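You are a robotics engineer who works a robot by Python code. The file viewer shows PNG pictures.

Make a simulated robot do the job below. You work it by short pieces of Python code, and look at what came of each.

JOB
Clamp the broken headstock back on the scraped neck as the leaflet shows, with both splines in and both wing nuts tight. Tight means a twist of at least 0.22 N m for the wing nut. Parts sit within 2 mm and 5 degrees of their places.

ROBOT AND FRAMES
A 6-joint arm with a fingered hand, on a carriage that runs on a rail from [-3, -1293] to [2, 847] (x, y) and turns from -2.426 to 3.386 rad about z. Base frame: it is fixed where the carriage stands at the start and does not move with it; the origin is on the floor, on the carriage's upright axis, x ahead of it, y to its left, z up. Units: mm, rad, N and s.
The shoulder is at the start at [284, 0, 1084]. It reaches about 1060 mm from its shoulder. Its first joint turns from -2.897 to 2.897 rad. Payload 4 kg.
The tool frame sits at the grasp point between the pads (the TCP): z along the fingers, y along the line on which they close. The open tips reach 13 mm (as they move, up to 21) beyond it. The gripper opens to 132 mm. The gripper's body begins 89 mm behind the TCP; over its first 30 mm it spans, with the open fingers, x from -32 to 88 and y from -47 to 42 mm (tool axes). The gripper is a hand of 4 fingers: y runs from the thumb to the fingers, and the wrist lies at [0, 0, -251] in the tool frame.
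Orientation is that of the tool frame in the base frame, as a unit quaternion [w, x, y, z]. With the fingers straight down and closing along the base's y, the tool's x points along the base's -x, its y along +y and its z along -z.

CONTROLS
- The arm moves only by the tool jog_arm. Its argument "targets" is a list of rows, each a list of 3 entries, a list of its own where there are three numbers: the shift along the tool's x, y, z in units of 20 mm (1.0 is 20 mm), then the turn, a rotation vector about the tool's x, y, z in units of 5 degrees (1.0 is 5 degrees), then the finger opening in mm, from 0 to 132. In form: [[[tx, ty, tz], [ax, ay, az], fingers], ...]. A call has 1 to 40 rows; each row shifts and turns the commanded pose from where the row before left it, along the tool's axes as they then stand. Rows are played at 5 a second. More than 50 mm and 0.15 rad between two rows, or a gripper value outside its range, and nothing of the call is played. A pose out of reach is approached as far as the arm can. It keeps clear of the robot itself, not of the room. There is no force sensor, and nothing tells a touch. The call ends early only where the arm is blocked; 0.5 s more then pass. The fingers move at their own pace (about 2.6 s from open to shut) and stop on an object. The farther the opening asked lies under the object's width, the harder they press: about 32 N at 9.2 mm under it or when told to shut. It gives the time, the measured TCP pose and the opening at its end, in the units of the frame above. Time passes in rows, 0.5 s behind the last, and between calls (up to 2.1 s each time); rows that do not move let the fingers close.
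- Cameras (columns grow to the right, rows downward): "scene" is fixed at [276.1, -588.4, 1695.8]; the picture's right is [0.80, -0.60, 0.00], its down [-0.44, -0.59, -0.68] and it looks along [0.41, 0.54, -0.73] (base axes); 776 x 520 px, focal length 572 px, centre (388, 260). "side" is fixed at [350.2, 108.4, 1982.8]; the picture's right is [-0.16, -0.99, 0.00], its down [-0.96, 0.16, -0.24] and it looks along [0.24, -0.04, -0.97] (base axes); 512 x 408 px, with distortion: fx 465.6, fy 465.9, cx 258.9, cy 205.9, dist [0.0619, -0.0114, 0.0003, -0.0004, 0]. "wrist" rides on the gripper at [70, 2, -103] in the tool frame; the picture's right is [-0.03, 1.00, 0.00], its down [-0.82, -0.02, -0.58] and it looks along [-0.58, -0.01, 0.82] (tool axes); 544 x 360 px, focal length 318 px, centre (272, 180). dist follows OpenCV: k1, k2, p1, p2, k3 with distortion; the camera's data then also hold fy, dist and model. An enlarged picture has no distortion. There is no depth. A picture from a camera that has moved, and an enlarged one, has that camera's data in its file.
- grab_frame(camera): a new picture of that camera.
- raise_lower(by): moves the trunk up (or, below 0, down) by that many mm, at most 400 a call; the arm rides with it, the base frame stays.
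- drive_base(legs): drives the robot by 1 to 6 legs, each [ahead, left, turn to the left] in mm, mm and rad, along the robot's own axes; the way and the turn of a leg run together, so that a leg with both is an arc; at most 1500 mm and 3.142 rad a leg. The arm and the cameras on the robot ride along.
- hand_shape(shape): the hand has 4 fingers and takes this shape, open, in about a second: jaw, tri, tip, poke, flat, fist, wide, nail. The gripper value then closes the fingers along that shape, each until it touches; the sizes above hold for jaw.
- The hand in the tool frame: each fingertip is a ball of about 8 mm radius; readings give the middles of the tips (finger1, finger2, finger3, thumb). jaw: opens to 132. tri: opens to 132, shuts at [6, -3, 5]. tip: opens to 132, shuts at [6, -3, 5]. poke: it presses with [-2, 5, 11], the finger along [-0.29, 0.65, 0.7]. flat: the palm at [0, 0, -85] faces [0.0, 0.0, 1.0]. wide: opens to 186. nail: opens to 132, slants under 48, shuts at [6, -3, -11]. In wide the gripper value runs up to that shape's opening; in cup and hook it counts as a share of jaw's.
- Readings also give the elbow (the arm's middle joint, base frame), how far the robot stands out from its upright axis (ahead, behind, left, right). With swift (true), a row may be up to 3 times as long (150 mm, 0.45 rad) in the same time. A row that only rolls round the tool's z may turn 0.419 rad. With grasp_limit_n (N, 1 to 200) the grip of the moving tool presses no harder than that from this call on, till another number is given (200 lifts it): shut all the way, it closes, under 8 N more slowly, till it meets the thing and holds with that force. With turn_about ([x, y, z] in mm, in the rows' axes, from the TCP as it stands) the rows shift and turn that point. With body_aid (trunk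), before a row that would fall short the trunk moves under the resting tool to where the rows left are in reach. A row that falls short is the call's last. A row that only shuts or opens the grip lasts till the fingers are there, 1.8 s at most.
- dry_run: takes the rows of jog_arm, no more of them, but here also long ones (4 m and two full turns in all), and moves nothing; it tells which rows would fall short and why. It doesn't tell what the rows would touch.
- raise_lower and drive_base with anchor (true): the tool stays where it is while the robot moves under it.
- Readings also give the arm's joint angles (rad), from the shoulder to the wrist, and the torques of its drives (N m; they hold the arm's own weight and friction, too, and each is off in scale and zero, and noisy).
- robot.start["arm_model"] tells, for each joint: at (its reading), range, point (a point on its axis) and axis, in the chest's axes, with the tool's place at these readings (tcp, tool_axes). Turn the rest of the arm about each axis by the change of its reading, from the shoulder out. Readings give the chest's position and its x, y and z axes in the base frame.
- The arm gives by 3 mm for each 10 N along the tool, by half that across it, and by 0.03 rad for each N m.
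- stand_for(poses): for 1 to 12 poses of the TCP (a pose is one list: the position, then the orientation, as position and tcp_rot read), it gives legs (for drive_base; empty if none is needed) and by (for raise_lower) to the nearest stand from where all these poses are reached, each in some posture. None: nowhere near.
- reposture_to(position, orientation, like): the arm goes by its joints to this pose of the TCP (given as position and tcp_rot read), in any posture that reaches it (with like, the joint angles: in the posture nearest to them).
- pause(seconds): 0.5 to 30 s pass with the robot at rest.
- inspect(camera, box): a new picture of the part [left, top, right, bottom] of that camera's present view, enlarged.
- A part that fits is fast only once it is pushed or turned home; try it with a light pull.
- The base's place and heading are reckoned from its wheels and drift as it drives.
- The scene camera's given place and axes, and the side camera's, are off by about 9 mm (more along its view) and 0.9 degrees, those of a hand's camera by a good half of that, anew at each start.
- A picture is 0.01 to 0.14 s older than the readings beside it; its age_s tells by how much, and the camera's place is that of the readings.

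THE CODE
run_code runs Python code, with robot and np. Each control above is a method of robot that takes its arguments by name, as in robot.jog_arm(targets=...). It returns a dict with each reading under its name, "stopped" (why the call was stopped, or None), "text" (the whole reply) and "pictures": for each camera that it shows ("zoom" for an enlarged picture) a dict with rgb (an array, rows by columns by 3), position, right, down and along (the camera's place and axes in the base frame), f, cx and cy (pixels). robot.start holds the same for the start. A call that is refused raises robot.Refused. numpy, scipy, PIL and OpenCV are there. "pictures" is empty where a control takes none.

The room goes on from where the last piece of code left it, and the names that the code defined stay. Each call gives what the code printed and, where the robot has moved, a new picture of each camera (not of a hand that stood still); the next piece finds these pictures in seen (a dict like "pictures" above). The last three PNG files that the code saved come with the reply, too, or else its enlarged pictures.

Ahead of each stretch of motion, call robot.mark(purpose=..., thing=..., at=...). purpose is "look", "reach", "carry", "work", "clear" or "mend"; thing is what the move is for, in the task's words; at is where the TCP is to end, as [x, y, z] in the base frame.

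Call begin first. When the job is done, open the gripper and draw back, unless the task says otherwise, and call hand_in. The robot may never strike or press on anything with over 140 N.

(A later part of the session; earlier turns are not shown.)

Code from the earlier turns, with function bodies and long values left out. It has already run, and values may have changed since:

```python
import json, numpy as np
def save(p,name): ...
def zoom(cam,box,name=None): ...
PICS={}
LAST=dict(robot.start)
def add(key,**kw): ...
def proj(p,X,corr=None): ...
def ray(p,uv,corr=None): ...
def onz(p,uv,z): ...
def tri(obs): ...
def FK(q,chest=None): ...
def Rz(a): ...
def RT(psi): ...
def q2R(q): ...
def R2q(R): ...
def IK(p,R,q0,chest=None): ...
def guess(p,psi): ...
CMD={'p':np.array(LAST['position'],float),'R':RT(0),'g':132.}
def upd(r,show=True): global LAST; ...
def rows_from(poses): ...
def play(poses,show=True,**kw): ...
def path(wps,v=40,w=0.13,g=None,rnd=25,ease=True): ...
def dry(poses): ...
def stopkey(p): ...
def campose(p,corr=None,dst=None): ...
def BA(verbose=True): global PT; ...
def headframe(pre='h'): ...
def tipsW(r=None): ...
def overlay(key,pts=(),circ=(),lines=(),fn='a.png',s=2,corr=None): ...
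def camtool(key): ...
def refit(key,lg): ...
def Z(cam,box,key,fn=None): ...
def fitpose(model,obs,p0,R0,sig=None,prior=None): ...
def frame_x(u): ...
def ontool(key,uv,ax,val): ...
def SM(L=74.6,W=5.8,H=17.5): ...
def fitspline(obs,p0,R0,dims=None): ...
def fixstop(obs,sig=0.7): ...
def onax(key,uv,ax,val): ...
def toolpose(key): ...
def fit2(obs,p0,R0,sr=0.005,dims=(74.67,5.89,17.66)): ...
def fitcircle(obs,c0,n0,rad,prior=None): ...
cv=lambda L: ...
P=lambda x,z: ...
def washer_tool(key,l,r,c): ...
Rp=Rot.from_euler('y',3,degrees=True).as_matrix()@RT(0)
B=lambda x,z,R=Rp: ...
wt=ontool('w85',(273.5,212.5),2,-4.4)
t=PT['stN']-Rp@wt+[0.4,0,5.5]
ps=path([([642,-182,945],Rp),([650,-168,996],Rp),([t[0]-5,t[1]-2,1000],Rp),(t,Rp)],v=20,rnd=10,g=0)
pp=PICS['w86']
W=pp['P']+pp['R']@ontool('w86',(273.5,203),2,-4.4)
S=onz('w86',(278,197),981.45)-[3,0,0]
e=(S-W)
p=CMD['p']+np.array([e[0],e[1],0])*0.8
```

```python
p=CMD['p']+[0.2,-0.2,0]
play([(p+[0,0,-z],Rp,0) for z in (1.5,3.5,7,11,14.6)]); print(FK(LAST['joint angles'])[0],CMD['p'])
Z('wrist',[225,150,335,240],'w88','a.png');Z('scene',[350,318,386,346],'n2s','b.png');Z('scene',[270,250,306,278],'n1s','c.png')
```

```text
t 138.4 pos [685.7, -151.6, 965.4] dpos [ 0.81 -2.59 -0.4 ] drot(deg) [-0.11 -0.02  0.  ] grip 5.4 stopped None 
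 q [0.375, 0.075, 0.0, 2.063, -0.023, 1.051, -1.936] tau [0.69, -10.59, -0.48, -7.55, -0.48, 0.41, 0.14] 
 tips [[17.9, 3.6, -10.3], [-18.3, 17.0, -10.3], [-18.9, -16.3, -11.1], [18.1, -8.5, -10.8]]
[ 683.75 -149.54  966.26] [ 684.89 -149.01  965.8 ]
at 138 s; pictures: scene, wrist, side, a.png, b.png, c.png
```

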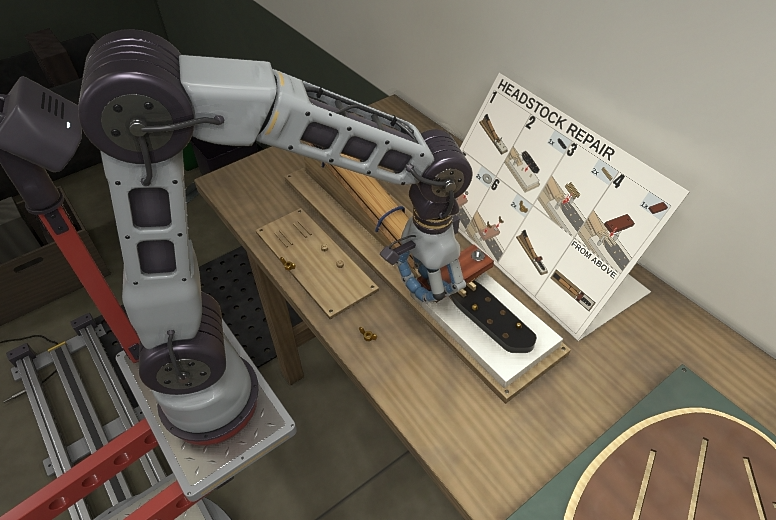

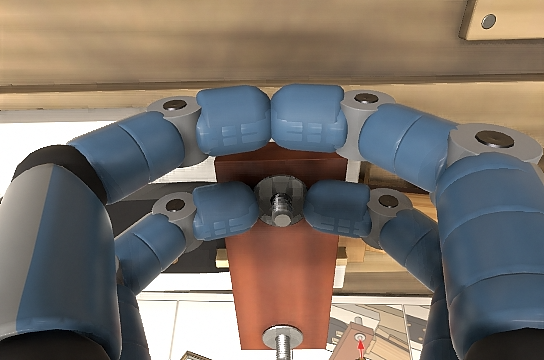

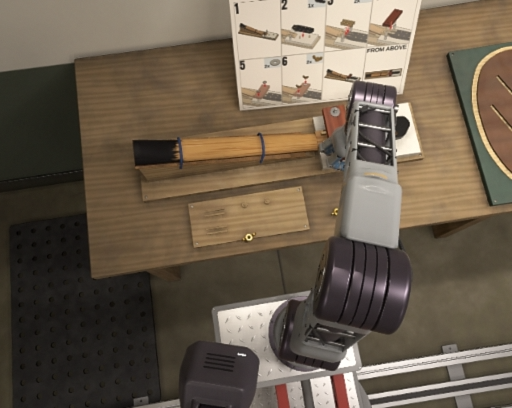

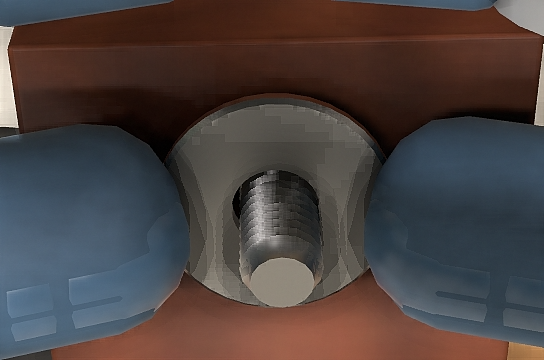

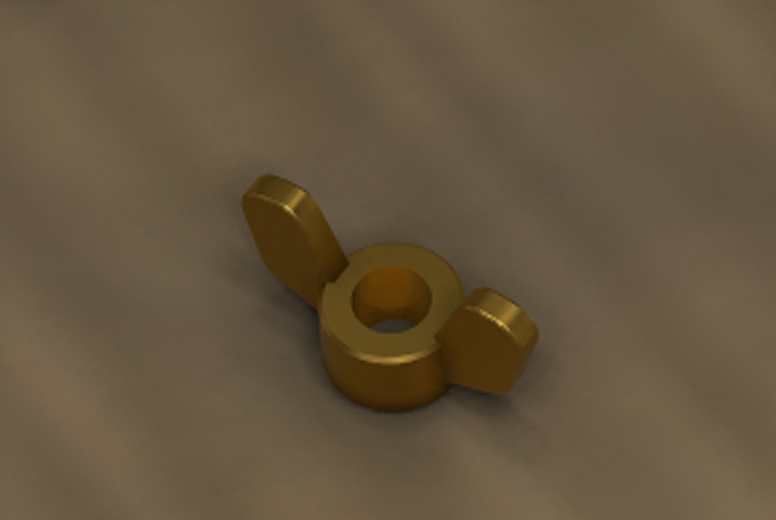

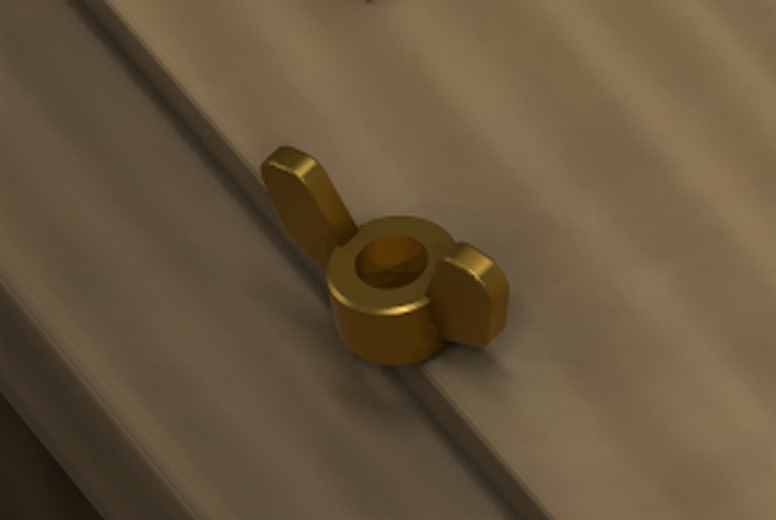

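```python
A=tri([('n2s',(271,190)),('w55',(64,181)),('w44',(88,296))]); Bq=tri([('n2s',(501,305)),('w55',(203,130)),('w44',(207,266))]); C=tri([('n2s',(391.5,299)),('w55',(139,138.5)),('w44',(149,250.5))])
print(A,Bq,C,np.linalg.norm(A-Bq),np.degrees(np.arctan2(*(A-Bq)[[1,0]])))
u=(A-Bq); u[2]=0; u/=np.linalg.norm(u); nn=np.array([-u[1],u[0],0])
def onplane(key,uv,c,n):
    o,d=ray(key,uv); return o+d*((c-o)@n)/(d@n)
for uv in [(243,205),(255,192),(292,207),(325,280),(312,302),(262,262),(437,337),(468,312),(512,325),(527,360),(505,393),(447,380)]:
    x=onplane('n2s',uv,C+nn*1.9,nn)-C; print(uv,round(x@u,1),round(x[2]+10,1))
print('hub dia',np.linalg.norm(onz('w55',(99.5,137),890)-onz('w55',(179,137),890)),'hole',np.linalg.norm(onz('w55',(117,138.5),890.4)-onz('w55',(161.5,138.5),890.4)))
A1=tri([('n1s',(287,157)),('w26',(121,135)),('si2',(232,286))]); B1=tri([('n1s',(467,260)),('w26',(171,175)),('si2',(273,264))]); C1=tri([('n1s',(391,262)),('w26',(149,126.5)),('si2',(251.5,277))])
print(A1,B1,C1,np.linalg.norm(A1-B1),np.degrees(np.arctan2(*(A1-B1)[[1,0]])))
```

```text
[ 576.4  -107.75  898.89] [ 586.61 -135.6   899.89] [ 581.46 -121.69  890.41] 29.676541590780257 110.12081052278738
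(243, 205) 18.0 16.2
(255, 192) 16.1 20.0
(292, 207) 11.2 20.9
(325, 280) 7.5 10.1
(312, 302) 9.6 4.4
(262, 262) 16.0 7.1
(437, 337) -7.1 10.6
(468, 312) -11.5 18.6
(512, 325) -17.3 20.5
(527, 360) -19.0 15.3
(505, 393) -15.8 6.7
(447, 380) -8.1 3.2
hub dia 15.60171107245678 hole 8.723234638469426
[547.12 112.04 909.66] [556.12  84.35 909.44] [552.07  98.42 900.3 ] 29.114864762682448 108.01344844981047
at 138 s; pictures: none, as the robot has not moved
```

```python
p=CMD['p']
robot.mark(purpose='clear',thing='washer',at=[p[0],p[1],1000])
play([(p+[0,0,0.3],Rp,32),(p+[0,0,1.5],Rp,32),(p+[0,0,8],Rp,32),(p+[-2,0,24],Rp,32)],show=False)
C2=np.array([581.4,-121.7,890.4]); Rn=RT(-70.5)
robot.mark(purpose='reach',thing='wing nut',at=[C2[0],C2[1],900])
play(path([([655,-143,1004],RT(-18)),([600,-127,992],RT(-55))],v=32,w=0.14,g=32),show=False)
r=robot.hand_shape(shape='jaw'); CMD['g']=132; upd(r,False)
ps=path([([584,-122.5,965],RT(-68)),([C2[0]+0.7,C2[1],932],Rn)],v=9,g=22)
print(len(ps)); play(ps,grasp_limit_n=12); print(FK(LAST['joint angles'])[0],CMD['p'])
Z('wrist',[200,60,360,200],'w90','a.png');Z('scene',[405,235,515,320],'top1','b.png')
```

```text
9
t 146.1 pos [581.4, -123.5, 931.8] dpos [-0.7 -1.8 -0.2] drot(deg) [0.07 0.09 0.13] grip 22.8 stopped None 
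 q [0.435, -0.148, 0.0, 2.407, 0.0, 0.883, -0.777] tau [-0.18, -5.77, -0.48, -7.7, -0.01, -0.08, 0.02] 
 tips [[18.5, 17.8, 4.4], [-18.3, 17.7, 3.9], [-17.7, -17.2, 4.4], [18.4, -19.2, 5.1]]
[ 580.39 -122.35  931.73] [ 582.1 -121.7  932. ]
at 146 s; pictures: scene, wrist, side, a.png, b.png
```

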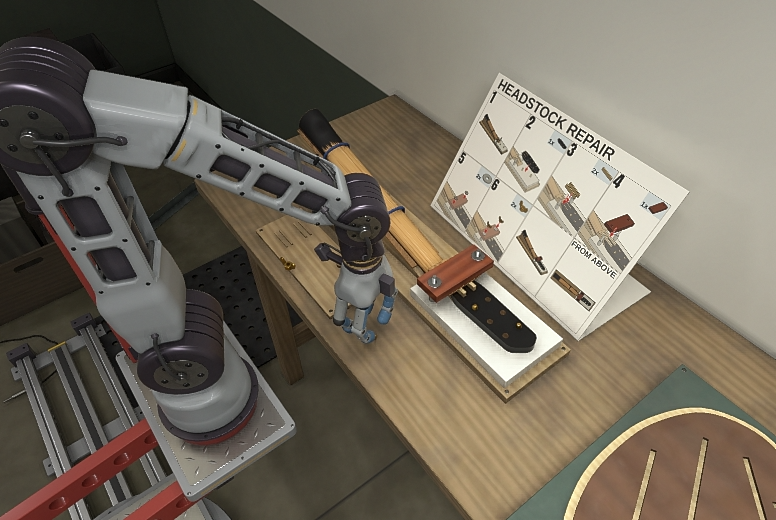

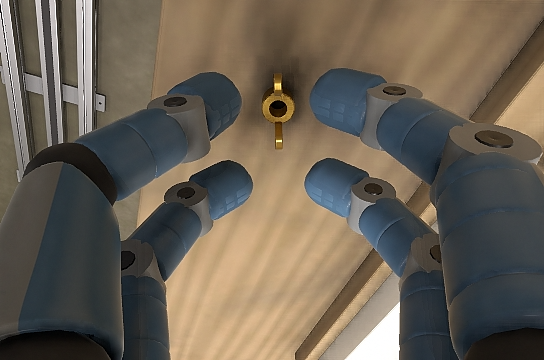

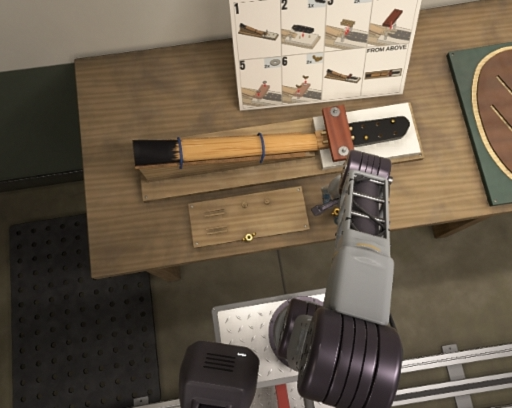

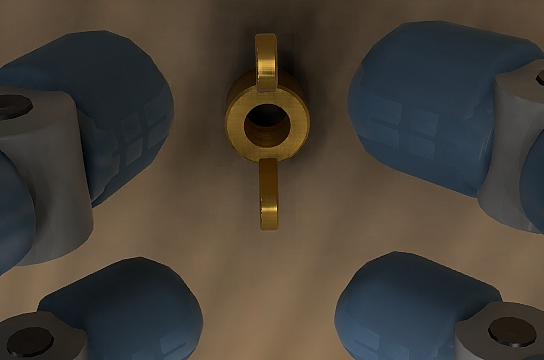

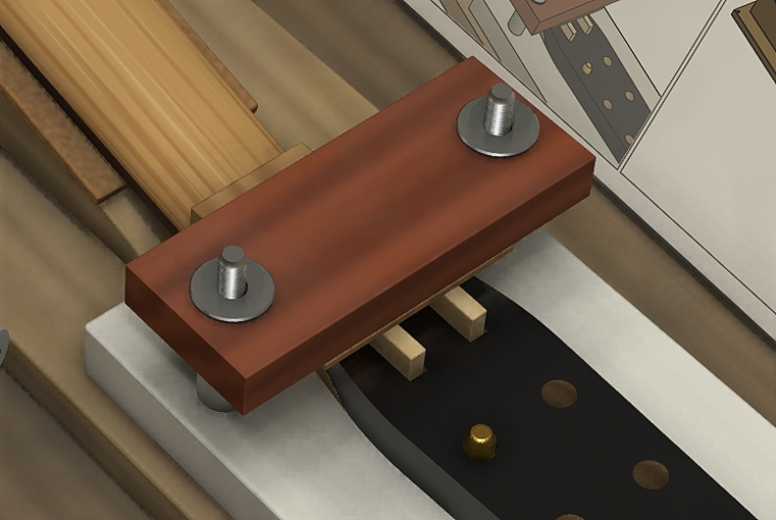

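```python
h=ontool('w90',(267.5,125.5),2,931.73-890.4); print(h,ontool('w90',(266,65),2,931.73-900.4),ontool('w90',(269.5,222),2,931.73-900.4))
R=CMD['R']; p=CMD['p']; t=R@np.array([h[0]*0.8,h[1]*0.8,h[2]-10])
play([(p+t*a,R,14) for a in (0.3,0.62,0.87,1)]); print(FK(LAST['joint angles'])[0],CMD['p'])
Z('wrist',[200,60,360,240],'w91','a.png')
```

```text
[ 0.01  0.74 41.33] [14.94  0.55 31.33] [-14.96   0.72  31.33]
t 147.4 pos [582.9, -123.2, 902.0] dpos [ 0.24 -1.71  1.33] drot(deg) [0.07 0.09 0.13] grip 14.4 stopped None 
 q [0.429, -0.093, 0.0, 2.452, 0.002, 0.784, -0.773] tau [0.24, -6.08, -0.61, -7.29, -0.06, 0.06, 0.15] 
 tips [[18.0, 13.6, 5.6], [-16.8, 14.3, 5.0], [-18.0, -15.0, 5.3], [18.8, -15.3, 4.9]]
[ 582.03 -120.78  901.86] [ 582.66 -121.49  900.67]
at 147 s; pictures: scene, wrist, side, a.png
```

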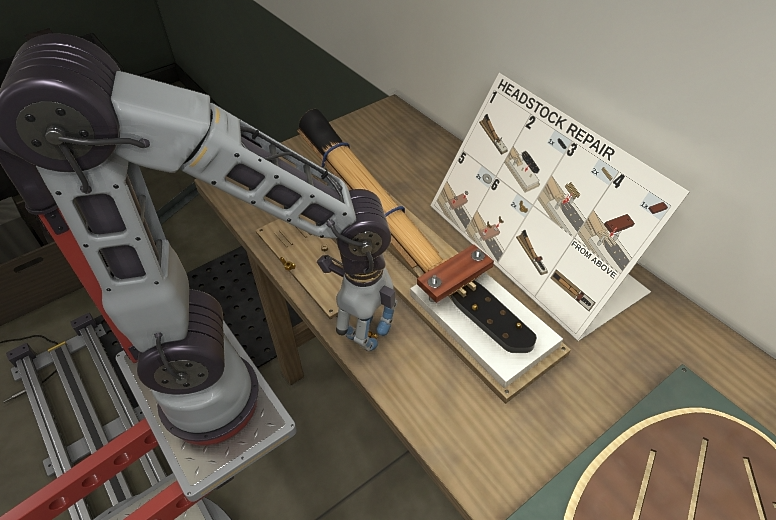

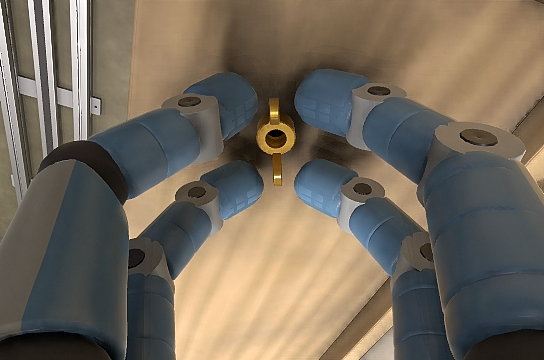

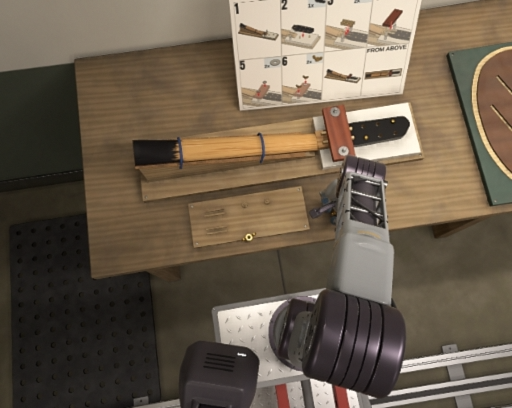

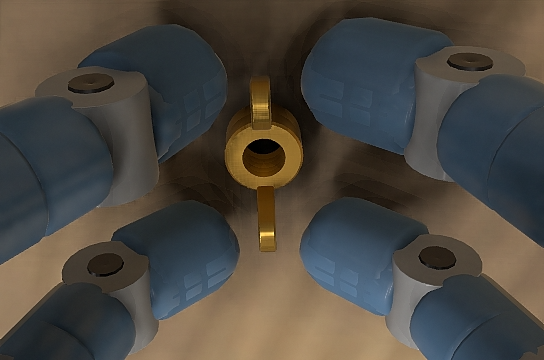

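```python
h=ontool('w91',(263.5,159.5),2,901.86-890.4); print(h)
for uv in [(227,85),(302,82),(240,248),(300,245)]: print(ontool('w91',uv,2,5))
R=CMD['R']; p=CMD['p']+R@np.array([(h[0]+0.3)*0.7,h[1]*0.7,1.3])
play([(p,R,14),(p,R,0),(p,R,0)],grasp_limit_n=12); print(FK(LAST['joint angles'])[0],CMD['p'])
Z('wrist',[200,60,360,240],'w92','a.png')
```

```text
[-0.6  -0.8  11.46]
[18. -7.  5.]
[18.2   6.33  5.  ]
[-18.    -6.17   5.  ]
[-17.56   6.46   5.  ]
t 148.9 pos [581.4, -123.3, 900.7] dpos [-0.8  -1.42  1.33] drot(deg) [0.07 0.09 0.13] grip 0.2 stopped None 
 q [0.433, -0.091, 0.0, 2.456, 0.002, 0.777, -0.777] tau [-0.1, -5.8, -0.41, -7.48, -0.01, -0.02, 0.09] 
 tips [[18.1, 7.1, 4.7], [-17.7, 7.6, 4.6], [-17.3, -6.7, 4.3], [19.6, -6.8, 5.3]]
[ 581.24 -121.71  900.1 ] [ 582.2  -121.88  899.37]
at 149 s; pictures: scene, wrist, side, a.png
```

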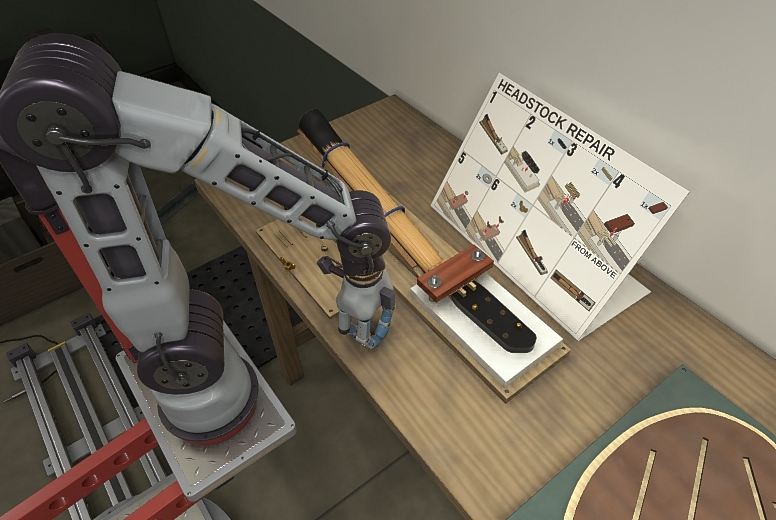

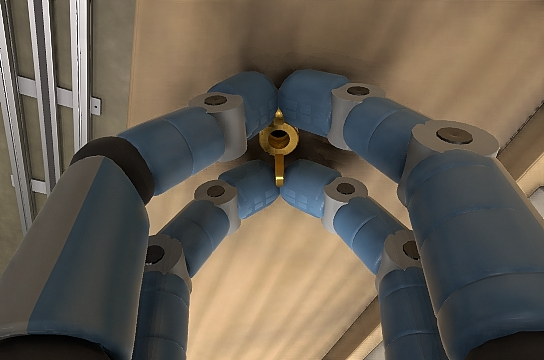

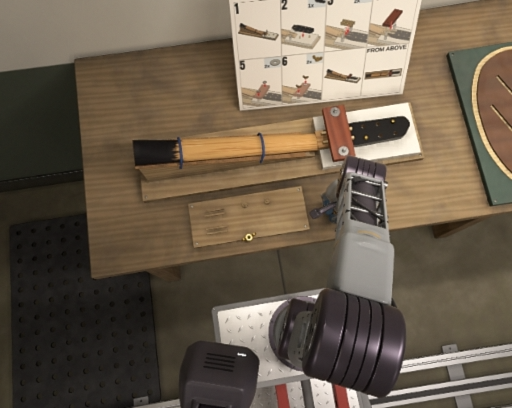

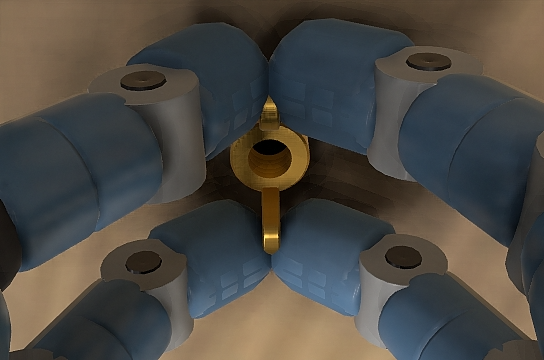

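```python
robot.mark(purpose='carry',thing='wing nut',at=[704,-149,1000])
p=CMD['p']; R=CMD['R']
play([(p+[0,0,4],R,0),(p+[0,0,14],R,0),(p+[2,0,32],Rz(5)@R,0)]); print(FK(LAST['joint angles'])[0],CMD['p'])
Z('wrist',[230,100,330,200],'w93','a.png')
```

```text
t 149.9 pos [584.4, -123.8, 932.3] dpos [ 0.2  -1.92  0.93] drot(deg) [ 0.1  -0.06 -0.  ] grip 0.2 stopped None 
 q [0.431, -0.14, 0.0, 2.398, 0.0, 0.883, -0.859] tau [0.83, -5.8, -0.05, -8.18, -0.11, 0.08, 0.12] 
 tips [[18.1, 7.1, 4.7], [-18.7, 8.3, 5.5], [-18.2, -6.0, 5.4], [19.6, -6.8, 5.3]]
[ 584.39 -122.9   932.22] [ 584.2  -121.88  931.37]
at 150 s; pictures: scene, wrist, side, a.png
```

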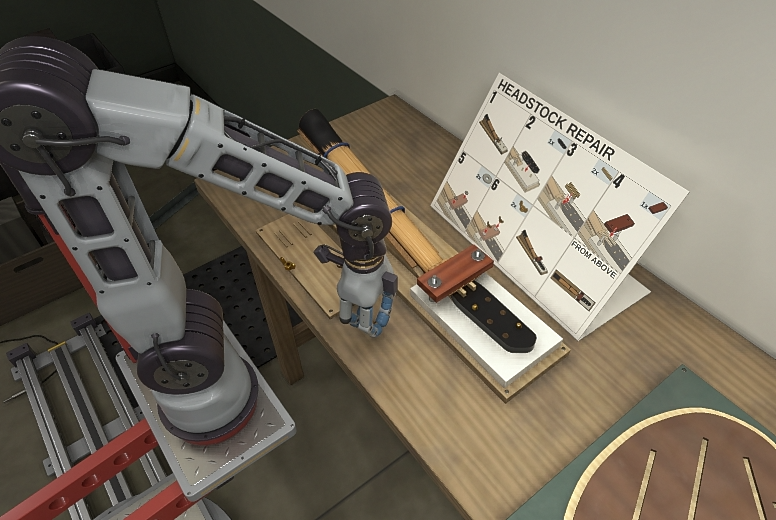

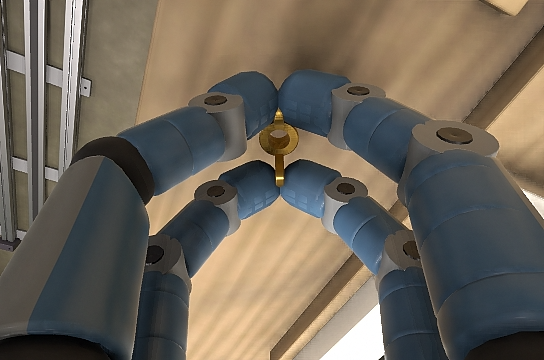

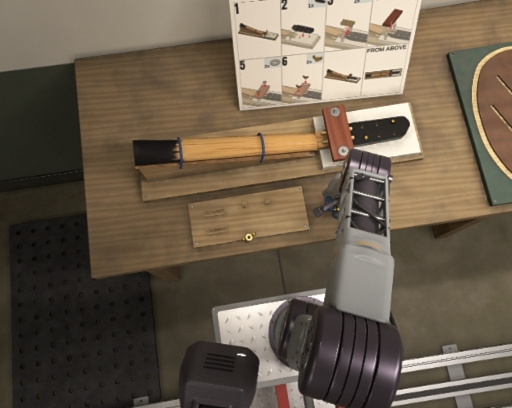

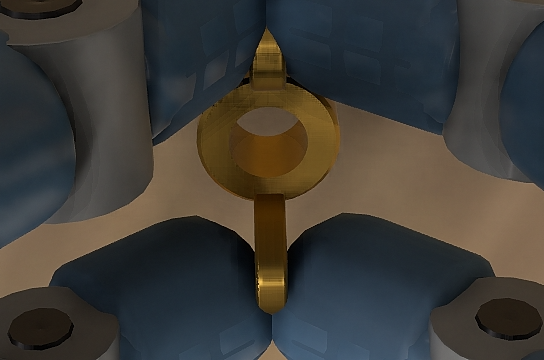

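```python
h=ontool('w93',(268,142),2,9.7); print(h,ontool('w92',(269.5,160),2,9.7))
R0n=RT(54); t=PT['stN']-R0n@np.array([h[0],h[1],19.7])+[0.7,0,5]; print(t)
ps=path([([600,-126,985],RT(-35)),([660,-140,1022],RT(22)),([t[0],t[1],1020],RT(52)),(t,R0n)],v=24,w=0.14,rnd=10,g=0)
print(len(ps)); dry(ps); play(ps); print(FK(LAST['joint angles'])[0],CMD['p'])
Z('wrist',[230,85,330,185],'w94','a.png');Z('scene',[405,255,465,305],'hand39','b.png')
```

```text
[0.45 0.45 9.7 ] [0.2  0.39 9.7 ]
[ 705.28 -148.6  1006.16]
17
every row is in reach
fingertips at the last pose, as now bent (base frame): [[689.0, -160.0, 1001.0], [709.0, -131.0, 1001.0], [720.0, -139.0, 1001.0], [700.0, -170.0, 1001.0]]
t 153.7 pos [704.2, -150.2, 1007.1] dpos [-1.08 -1.6   0.94] drot(deg) [-0.2 -0.1 -0.1] grip 0.2 stopped None 
 q [0.365, 0.049, 0.0, 1.976, -0.002, 1.112, -2.876] tau [-0.24, -11.66, -0.57, -8.86, -0.17, -0.21, 0.12] 
 tips [[18.1, 7.1, 4.7], [-18.7, 8.3, 5.5], [-18.2, -6.0, 5.4], [19.6, -6.8, 5.3]]
[ 704.51 -148.33 1006.91] [ 705.28 -148.6  1006.16]
at 154 s; pictures: scene, wrist, side, a.png, b.png
```

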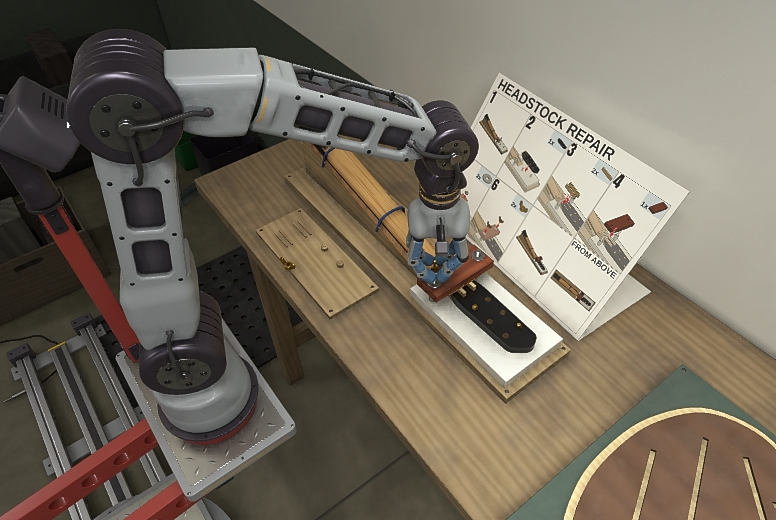

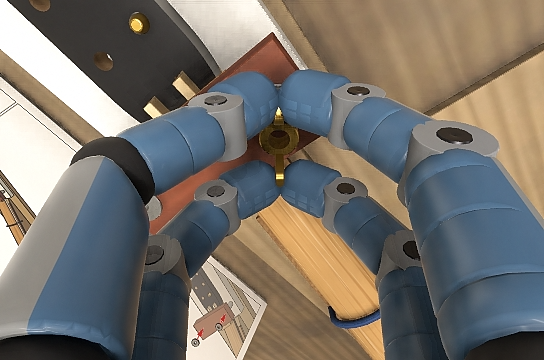

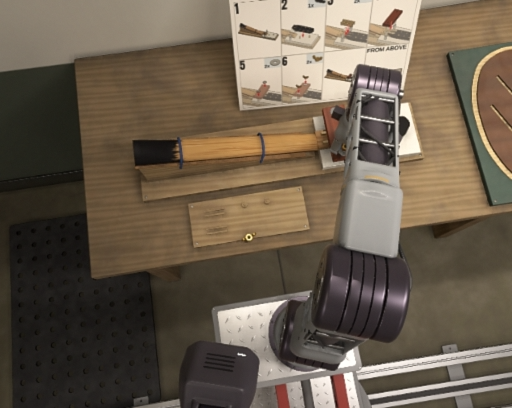

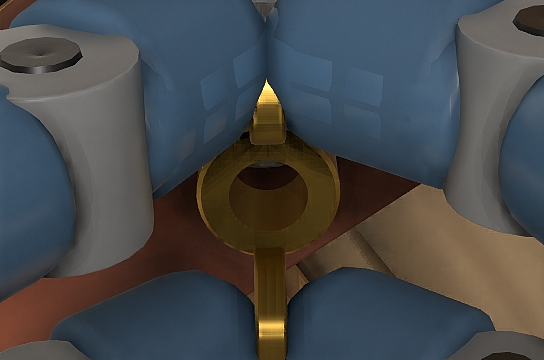

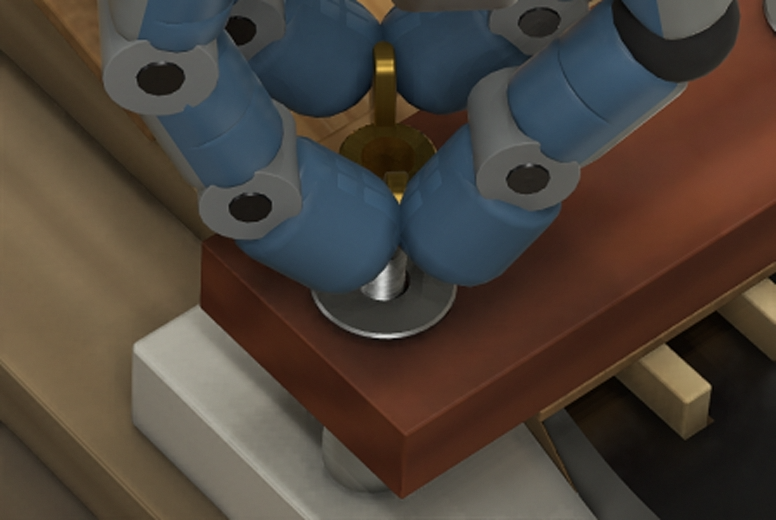

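```python
pp=PICS['w94']; Rt=pp['R']; Nn=pp['P']+Rt@ontool('w94',(268.5,196),2,9.7); S=onz('w94',(266,167),981.45)+3*Rt[:,0]; print('nut',Nn,'stud',S,'diff',S-Nn,'in tool',Rt.T@(S-Nn))
Z('wrist',[100,0,200,66],'w95','a.png'); print(proj('w95',PT['p1']))
print('scene: hub',onz('hand39',(389,160),Nn[2]), proj('hand39',PT['stN']+[0,0,Nn[2]-981.45]))
```

```text
nut [ 703.87 -148.43  997.21] stud [ 704.82 -147.37  981.45] diff [  0.95   1.06 -15.75] in tool [-1.42 -0.07 15.75]
[191.75 141.71]
scene: hub [ 703.8  -148.86  997.21] [389.08 158.93]
at 154 s; pictures: a.png
```

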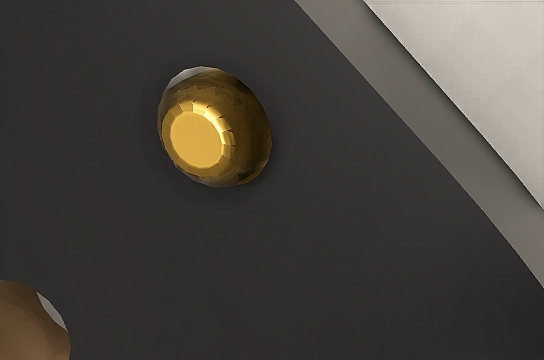

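```python
p=CMD['p']+[0.2,0.1,0]; R=CMD['R']
play([(p+[0,0,-z],R,0) for z in (2.5,4.5,6,7.5,8.7)]); print(FK(LAST['joint angles'])[0],CMD['p'])
Z('wrist',[230,85,330,185],'w96','a.png');Z('scene',[405,255,465,305],'hand40','b.png')
```

```text
t 155.0 pos [705.5, -150.5, 999.7] dpos [ 0.02 -2.    2.24] drot(deg) [0.1  0.05 0.  ] grip 0.2 stopped None 
 q [0.368, 0.061, 0.0, 1.984, 0.0, 1.098, -2.882] tau [0.44, -10.94, -0.6, -8.27, -0.19, -0.08, 0.07] 
 tips [[18.1, 7.1, 4.7], [-18.7, 8.3, 5.5], [-18.3, -6.7, 4.6], [19.6, -6.8, 5.3]]
[ 705.06 -149.4   999.06] [ 705.48 -148.5   997.46]
at 155 s; pictures: scene, wrist, side, a.png, b.png
```

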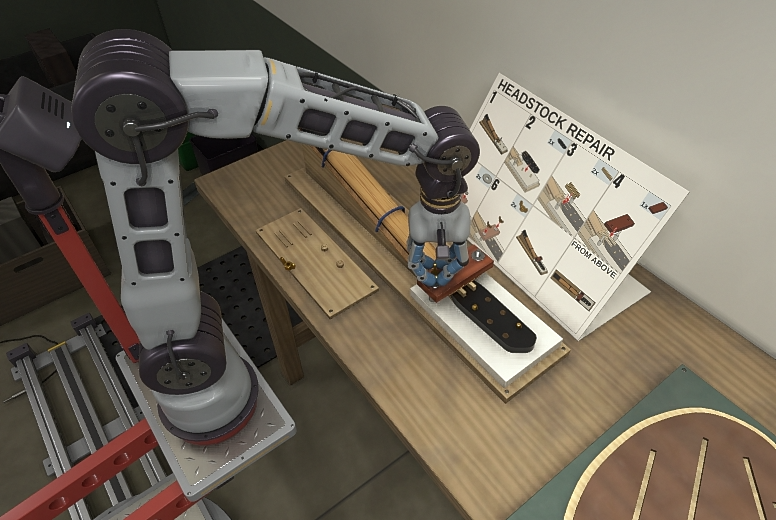

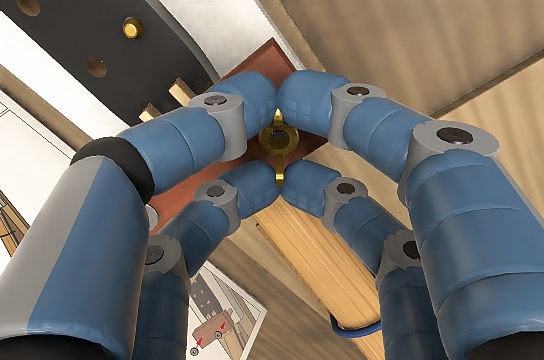

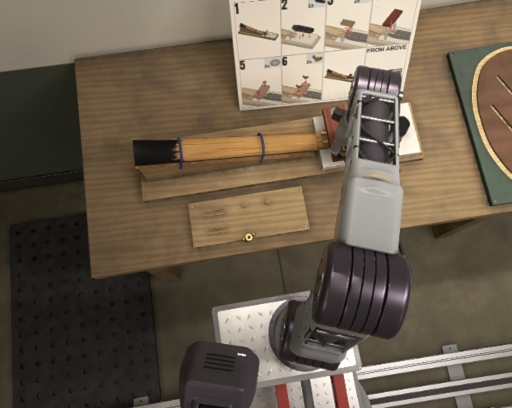

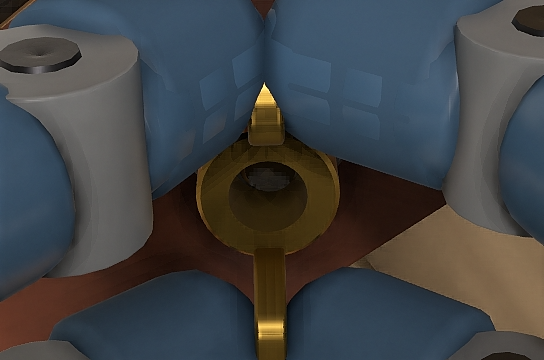

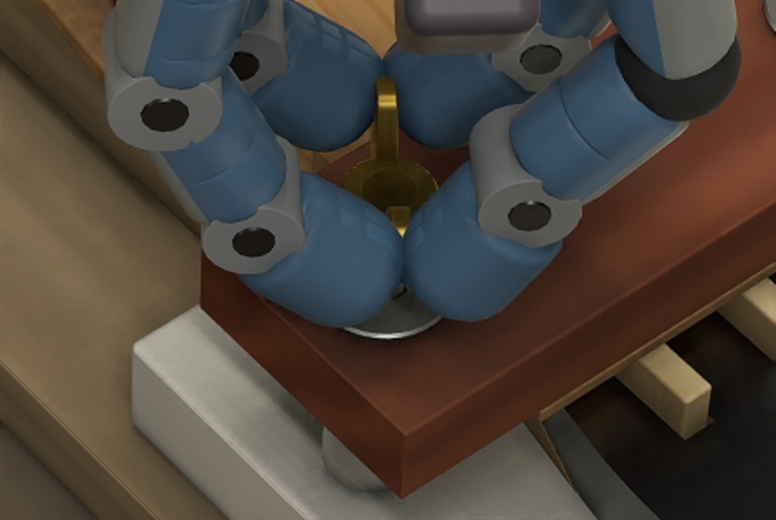

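```python
robot.mark(purpose='work',thing='wing nut',at=[704,-149,987])
PSI={'v':54.0}
def screw(deg,dz=0,dxy=(0,0),step=22,g=None,ease=True):
    """turn clockwise (seen from above) by deg; returns poses"""
    n=int(np.ceil(abs(deg)/step))+(1 if ease else 0); wt=np.ones(n)
    if ease and n>2: wt[0]=.55; wt[-1]=.55
    s=np.cumsum(wt)/wt.sum(); p=CMD['p']; a0=PSI['v']; PSI['v']=a0-deg
    return [(p+np.array([dxy[0]*min(1,2*u),dxy[1]*min(1,2*u),dz*u]),RT(a0-deg*u),CMD['g'] if g is None else g) for u in s]
ps=screw(330,dz=-1.2,dxy=(-0.8,0.3))
play(ps,swift=True); print(FK(LAST['joint angles'])[0],CMD['p'])
Z('wrist',[230,85,330,185],'w97','a.png');Z('scene',[405,255,465,305],'hand41','b.png')
```

```text
t 158.5 pos [704.0, -149.4, 996.1] dpos [-0.68 -1.2  -0.16] drot(deg) [-0.01 -0.16 -0.  ] grip 0.2 stopped None 
 q [0.368, 0.058, 0.0, 1.995, 0.002, 1.086, 2.878] tau [0.35, -11.2, -0.7, -8.36, -0.3, -0.04, 0.17] 
 tips [[18.1, 7.1, 4.7], [-17.8, 6.6, 5.5], [-18.3, -6.7, 4.6], [19.6, -6.8, 5.3]]
[ 703.95 -148.51  996.44] [ 704.68 -148.2   996.26]
at 159 s; pictures: scene, wrist, side, a.png, b.png
```

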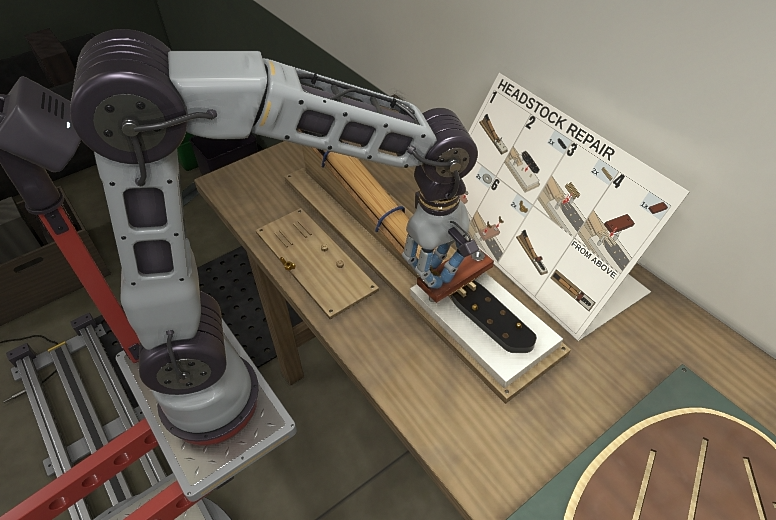

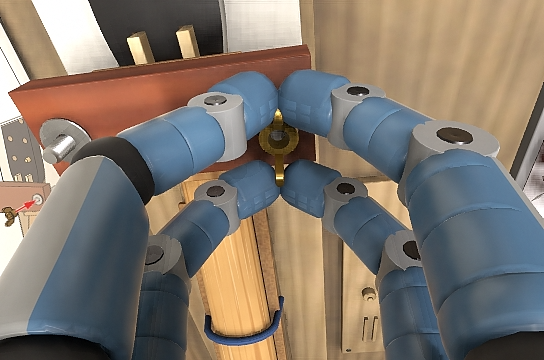

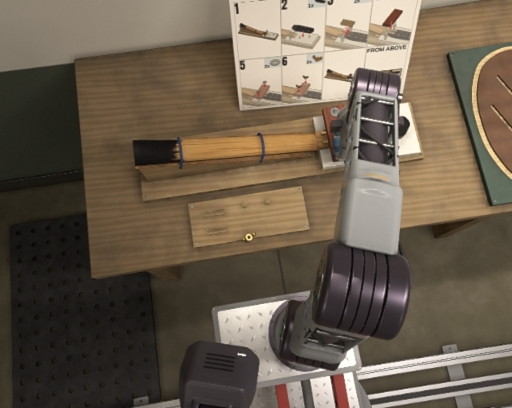

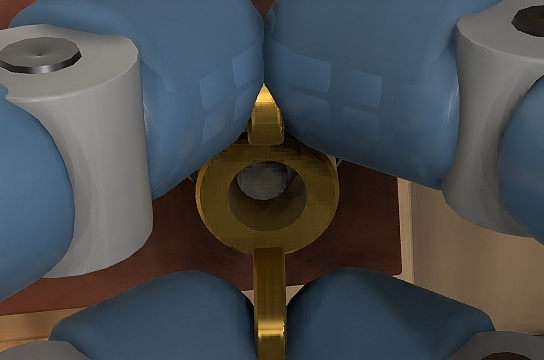

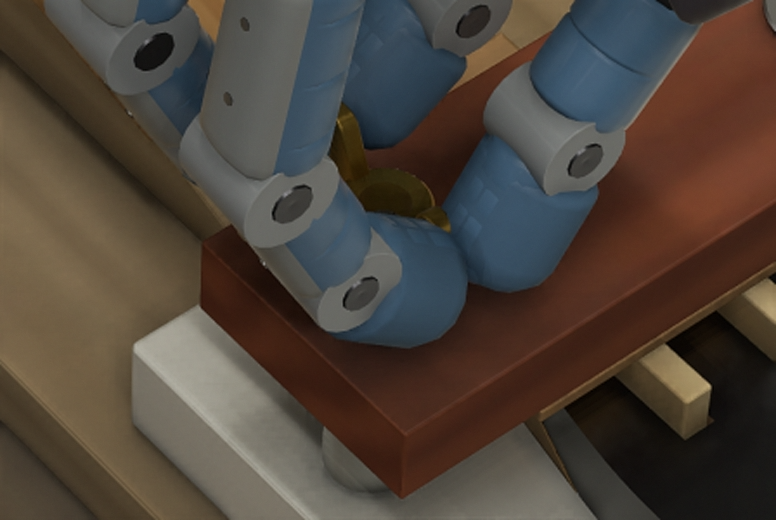

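```python
p=CMD['p']; R=CMD['R']
ps=[(p,R,38),(p,R,38)]; CMD['g']=38
ps+=screw(-334,dz=-0.3,step=24,g=38)
play(ps,swift=True); print(FK(LAST['joint angles'])[0],CMD['p'],PSI)
Z('wrist',[220,85,340,195],'w98','a.png');Z('scene',[410,258,460,300],'hand42','b.png')
```

```text
t 163.6 pos [704.0, -149.4, 996.0] dpos [-0.68 -1.2   0.04] drot(deg) [ 0.11 -0.2   0.15] grip 38.1 stopped None 
 q [0.368, 0.056, 0.0, 1.997, 0.002, 1.086, -2.955] tau [-0.19, -10.93, -0.22, -8.34, -0.12, -0.11, 0.13] 
 tips [[18.2, 27.0, 5.3], [-18.2, 25.6, 4.4], [-18.3, -27.1, 5.2], [19.1, -27.1, 5.2]]
[ 703.17 -148.2   996.57] [ 704.68 -148.2   995.96] {'v': 58.0}
at 164 s; pictures: scene, wrist, side, a.png, b.png
```

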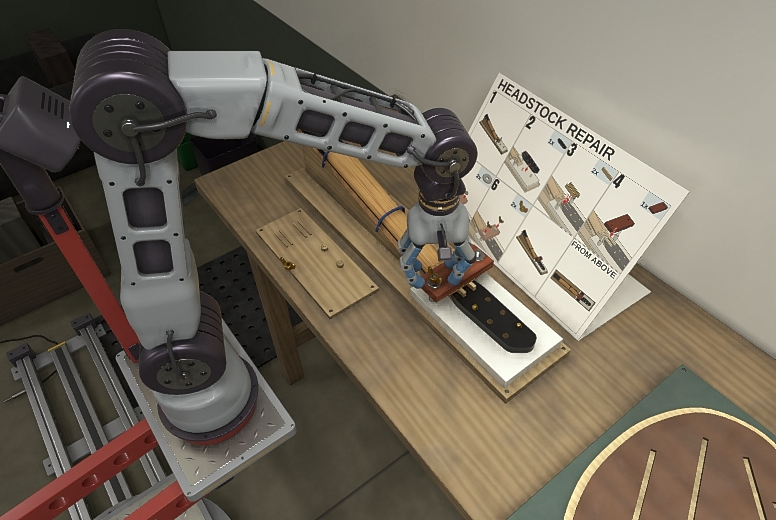

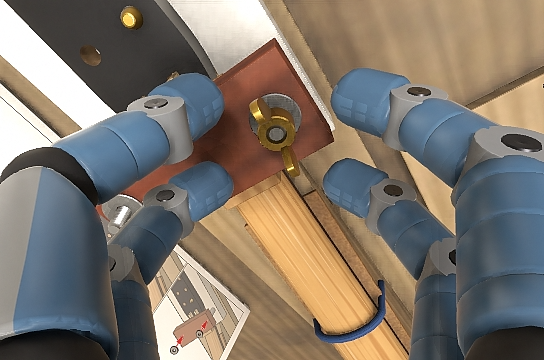

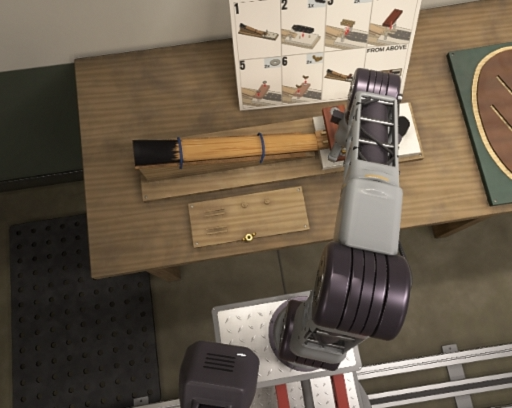

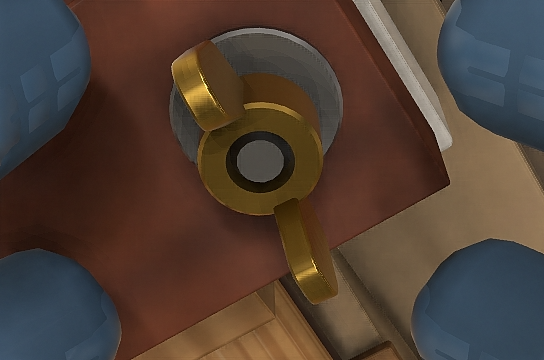

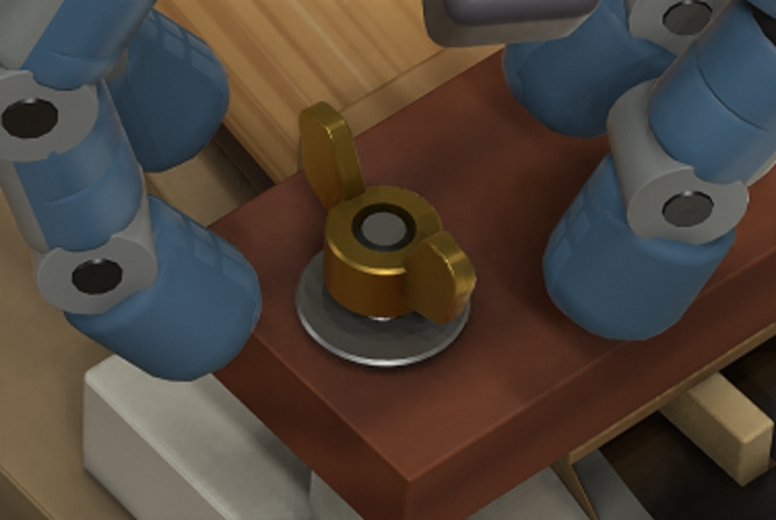

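```python
def hubz(key,hub,stud,S):
    """hub-top height from the parallax between the hole's centre and the stud's tip"""
    s=onz(key,stud,S[2]); o,d=ray(key,hub); t=((s-o)[:2]@d[:2])/(d[:2]@d[:2]); return (o+t*d)[2],s
print(hubz('w98',(260.5,162),(260.5,160.5),PT['stN']),hubz('hand42',(384.5,228),(384,228.5),PT['stN']))
print('washer top',hubz('hand42',(383,304),(384,228.5),PT['stN']))
p=CMD['p']+[0,-0.3,-4.8]; R=CMD['R']
play([(p,R,24),(p,R,0),(p,R,0)],grasp_limit_n=12); print(FK(LAST['joint angles'])[0],CMD['p'])
Z('wrist',[230,85,330,185],'w99','a.png')
```

```text
(np.float64(981.8671474687015), array([ 703.55, -148.49,  981.46])) (np.float64(981.5716962444493), array([ 704.01, -148.6 ,  981.46]))
washer top (np.float64(965.7115117493436), array([ 704.01, -148.6 ,  981.46]))
t 165.5 pos [705.8, -149.3, 990.5] dpos [ 1.12 -0.8  -0.66] drot(deg) [ 0.01 -0.26 -0.2 ] grip 9.2 stopped None 
 q [0.368, 0.061, 0.0, 2.004, 0.002, 1.072, -2.95] tau [0.29, -11.09, -0.22, -8.71, 0.06, -0.11, 0.08] 
 tips [[17.6, 7.1, 4.6], [-17.6, 17.4, 4.9], [-17.4, -4.3, 5.2], [18.6, -16.7, 6.6]]
[ 704.02 -148.53  992.04] [ 704.68 -148.5   991.16]
at 166 s; pictures: scene, wrist, side, a.png
```

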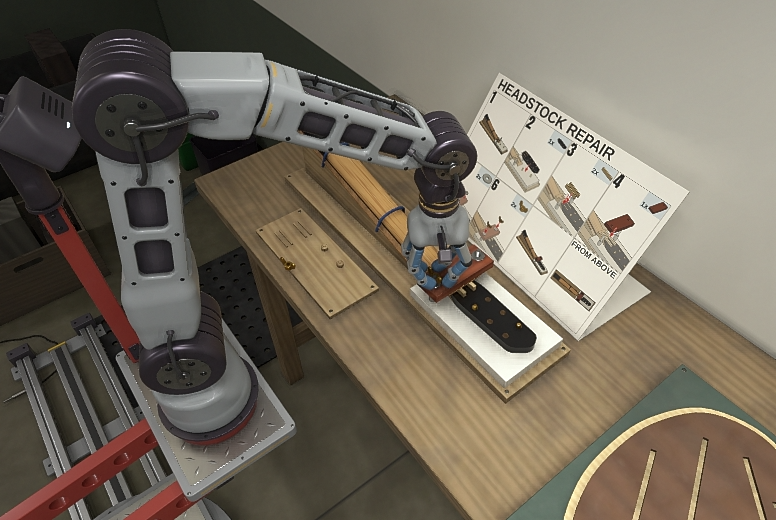

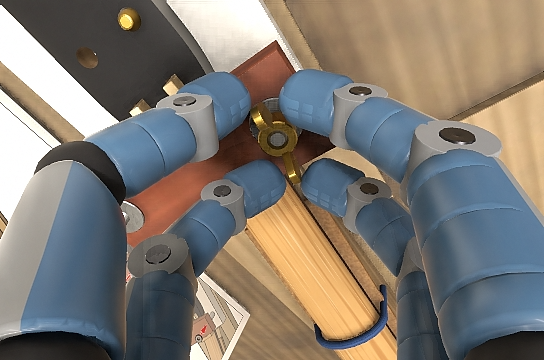

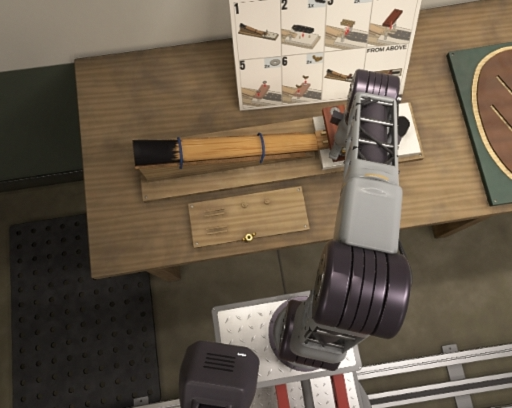

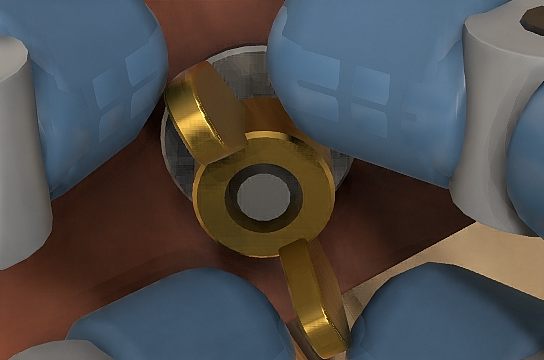

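```python
CMD['g']=0
play(screw(336,dz=-1.3),swift=True); print(FK(LAST['joint angles'])[0],CMD['p'],PSI)
Z('wrist',[230,85,330,185],'w100','a.png');Z('scene',[410,258,460,300],'hand43','b.png')
```

```text
t 169.6 pos [704.0, -150.0, 989.4] dpos [-0.68 -1.5  -0.46] drot(deg) [-0.24  0.1   0.13] grip 7.0 stopped None 
 q [0.365, 0.065, 0.0, 2.005, -0.003, 1.07, 2.915] tau [0.38, -12.95, -0.55, -8.34, -0.11, 0.53, -0.01] 
 tips [[18.6, -1.0, 2.6], [-16.7, 13.6, 5.0], [-17.4, 1.7, 2.6], [19.4, -14.6, 4.9]]
[ 704.37 -148.47  989.92] [ 704.68 -148.5   989.86] {'v': -278.0}
at 170 s; pictures: scene, wrist, side, a.png, b.png
```

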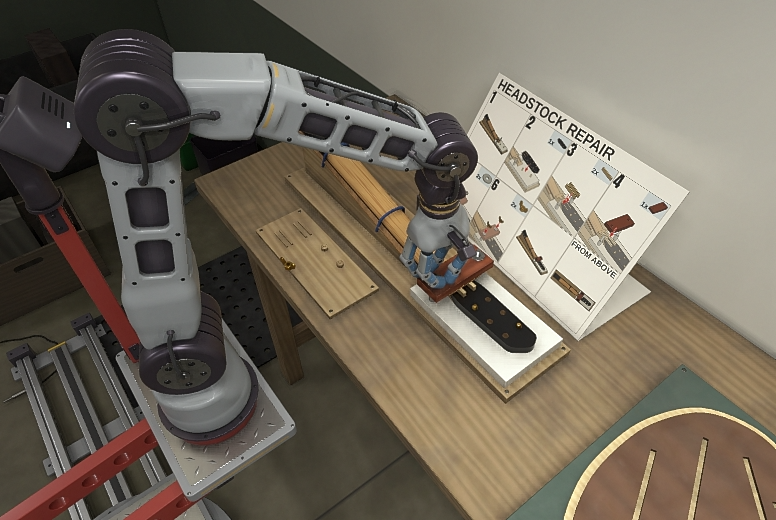

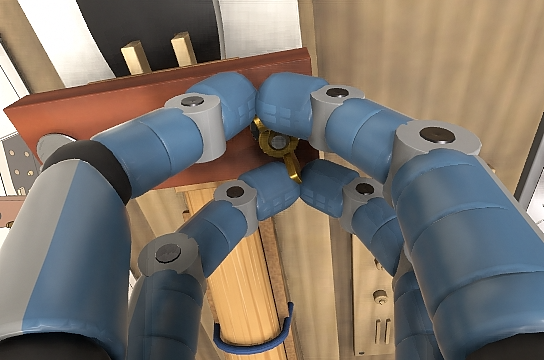

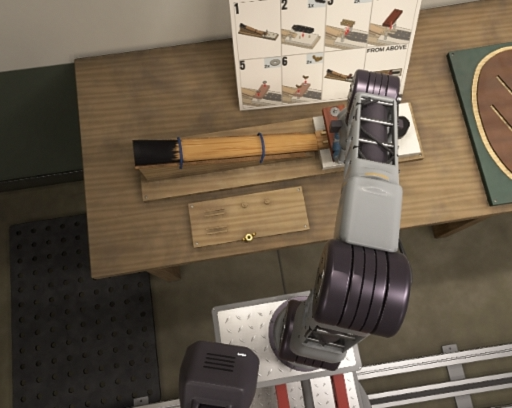

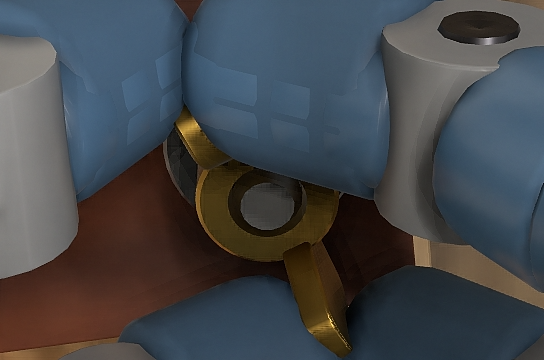

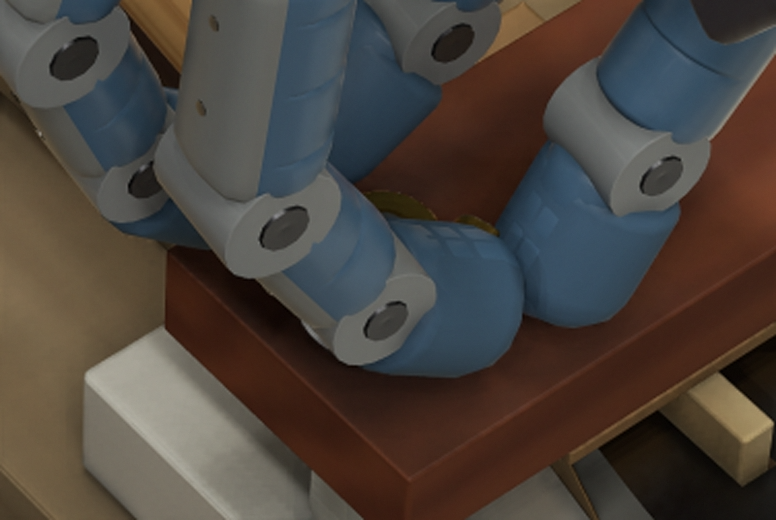

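```python
p=CMD['p']; R=CMD['R']
ps=[(p,R,38),(p,R,38)]; CMD['g']=38
ps+=screw(-232,dz=0,step=24,g=38)
play(ps,swift=True); print(FK(LAST['joint angles'])[0],CMD['p'],PSI)
Z('wrist',[220,85,340,195],'w101','a.png');Z('scene',[410,258,460,300],'hand44','b.png')
```

```text
t 173.7 pos [703.6, -150.3, 989.5] dpos [-1.08 -1.8  -0.36] drot(deg) [ 0.12 -0.3   0.1 ] grip 38.6 stopped None 
 q [0.368, 0.063, 0.0, 2.007, 0.003, 1.068, -1.14] tau [-0.03, -11.06, -0.6, -8.56, -0.14, 0.04, 0.03] 
 tips [[18.7, 25.6, 5.4], [-18.3, 27.9, 5.4], [-18.9, -26.9, 5.2], [17.6, -27.1, 6.0]]
[ 704.01 -148.28  990.16] [ 704.68 -148.5   989.86] {'v': -46.0}
at 174 s; pictures: scene, wrist, side, a.png, b.png
```

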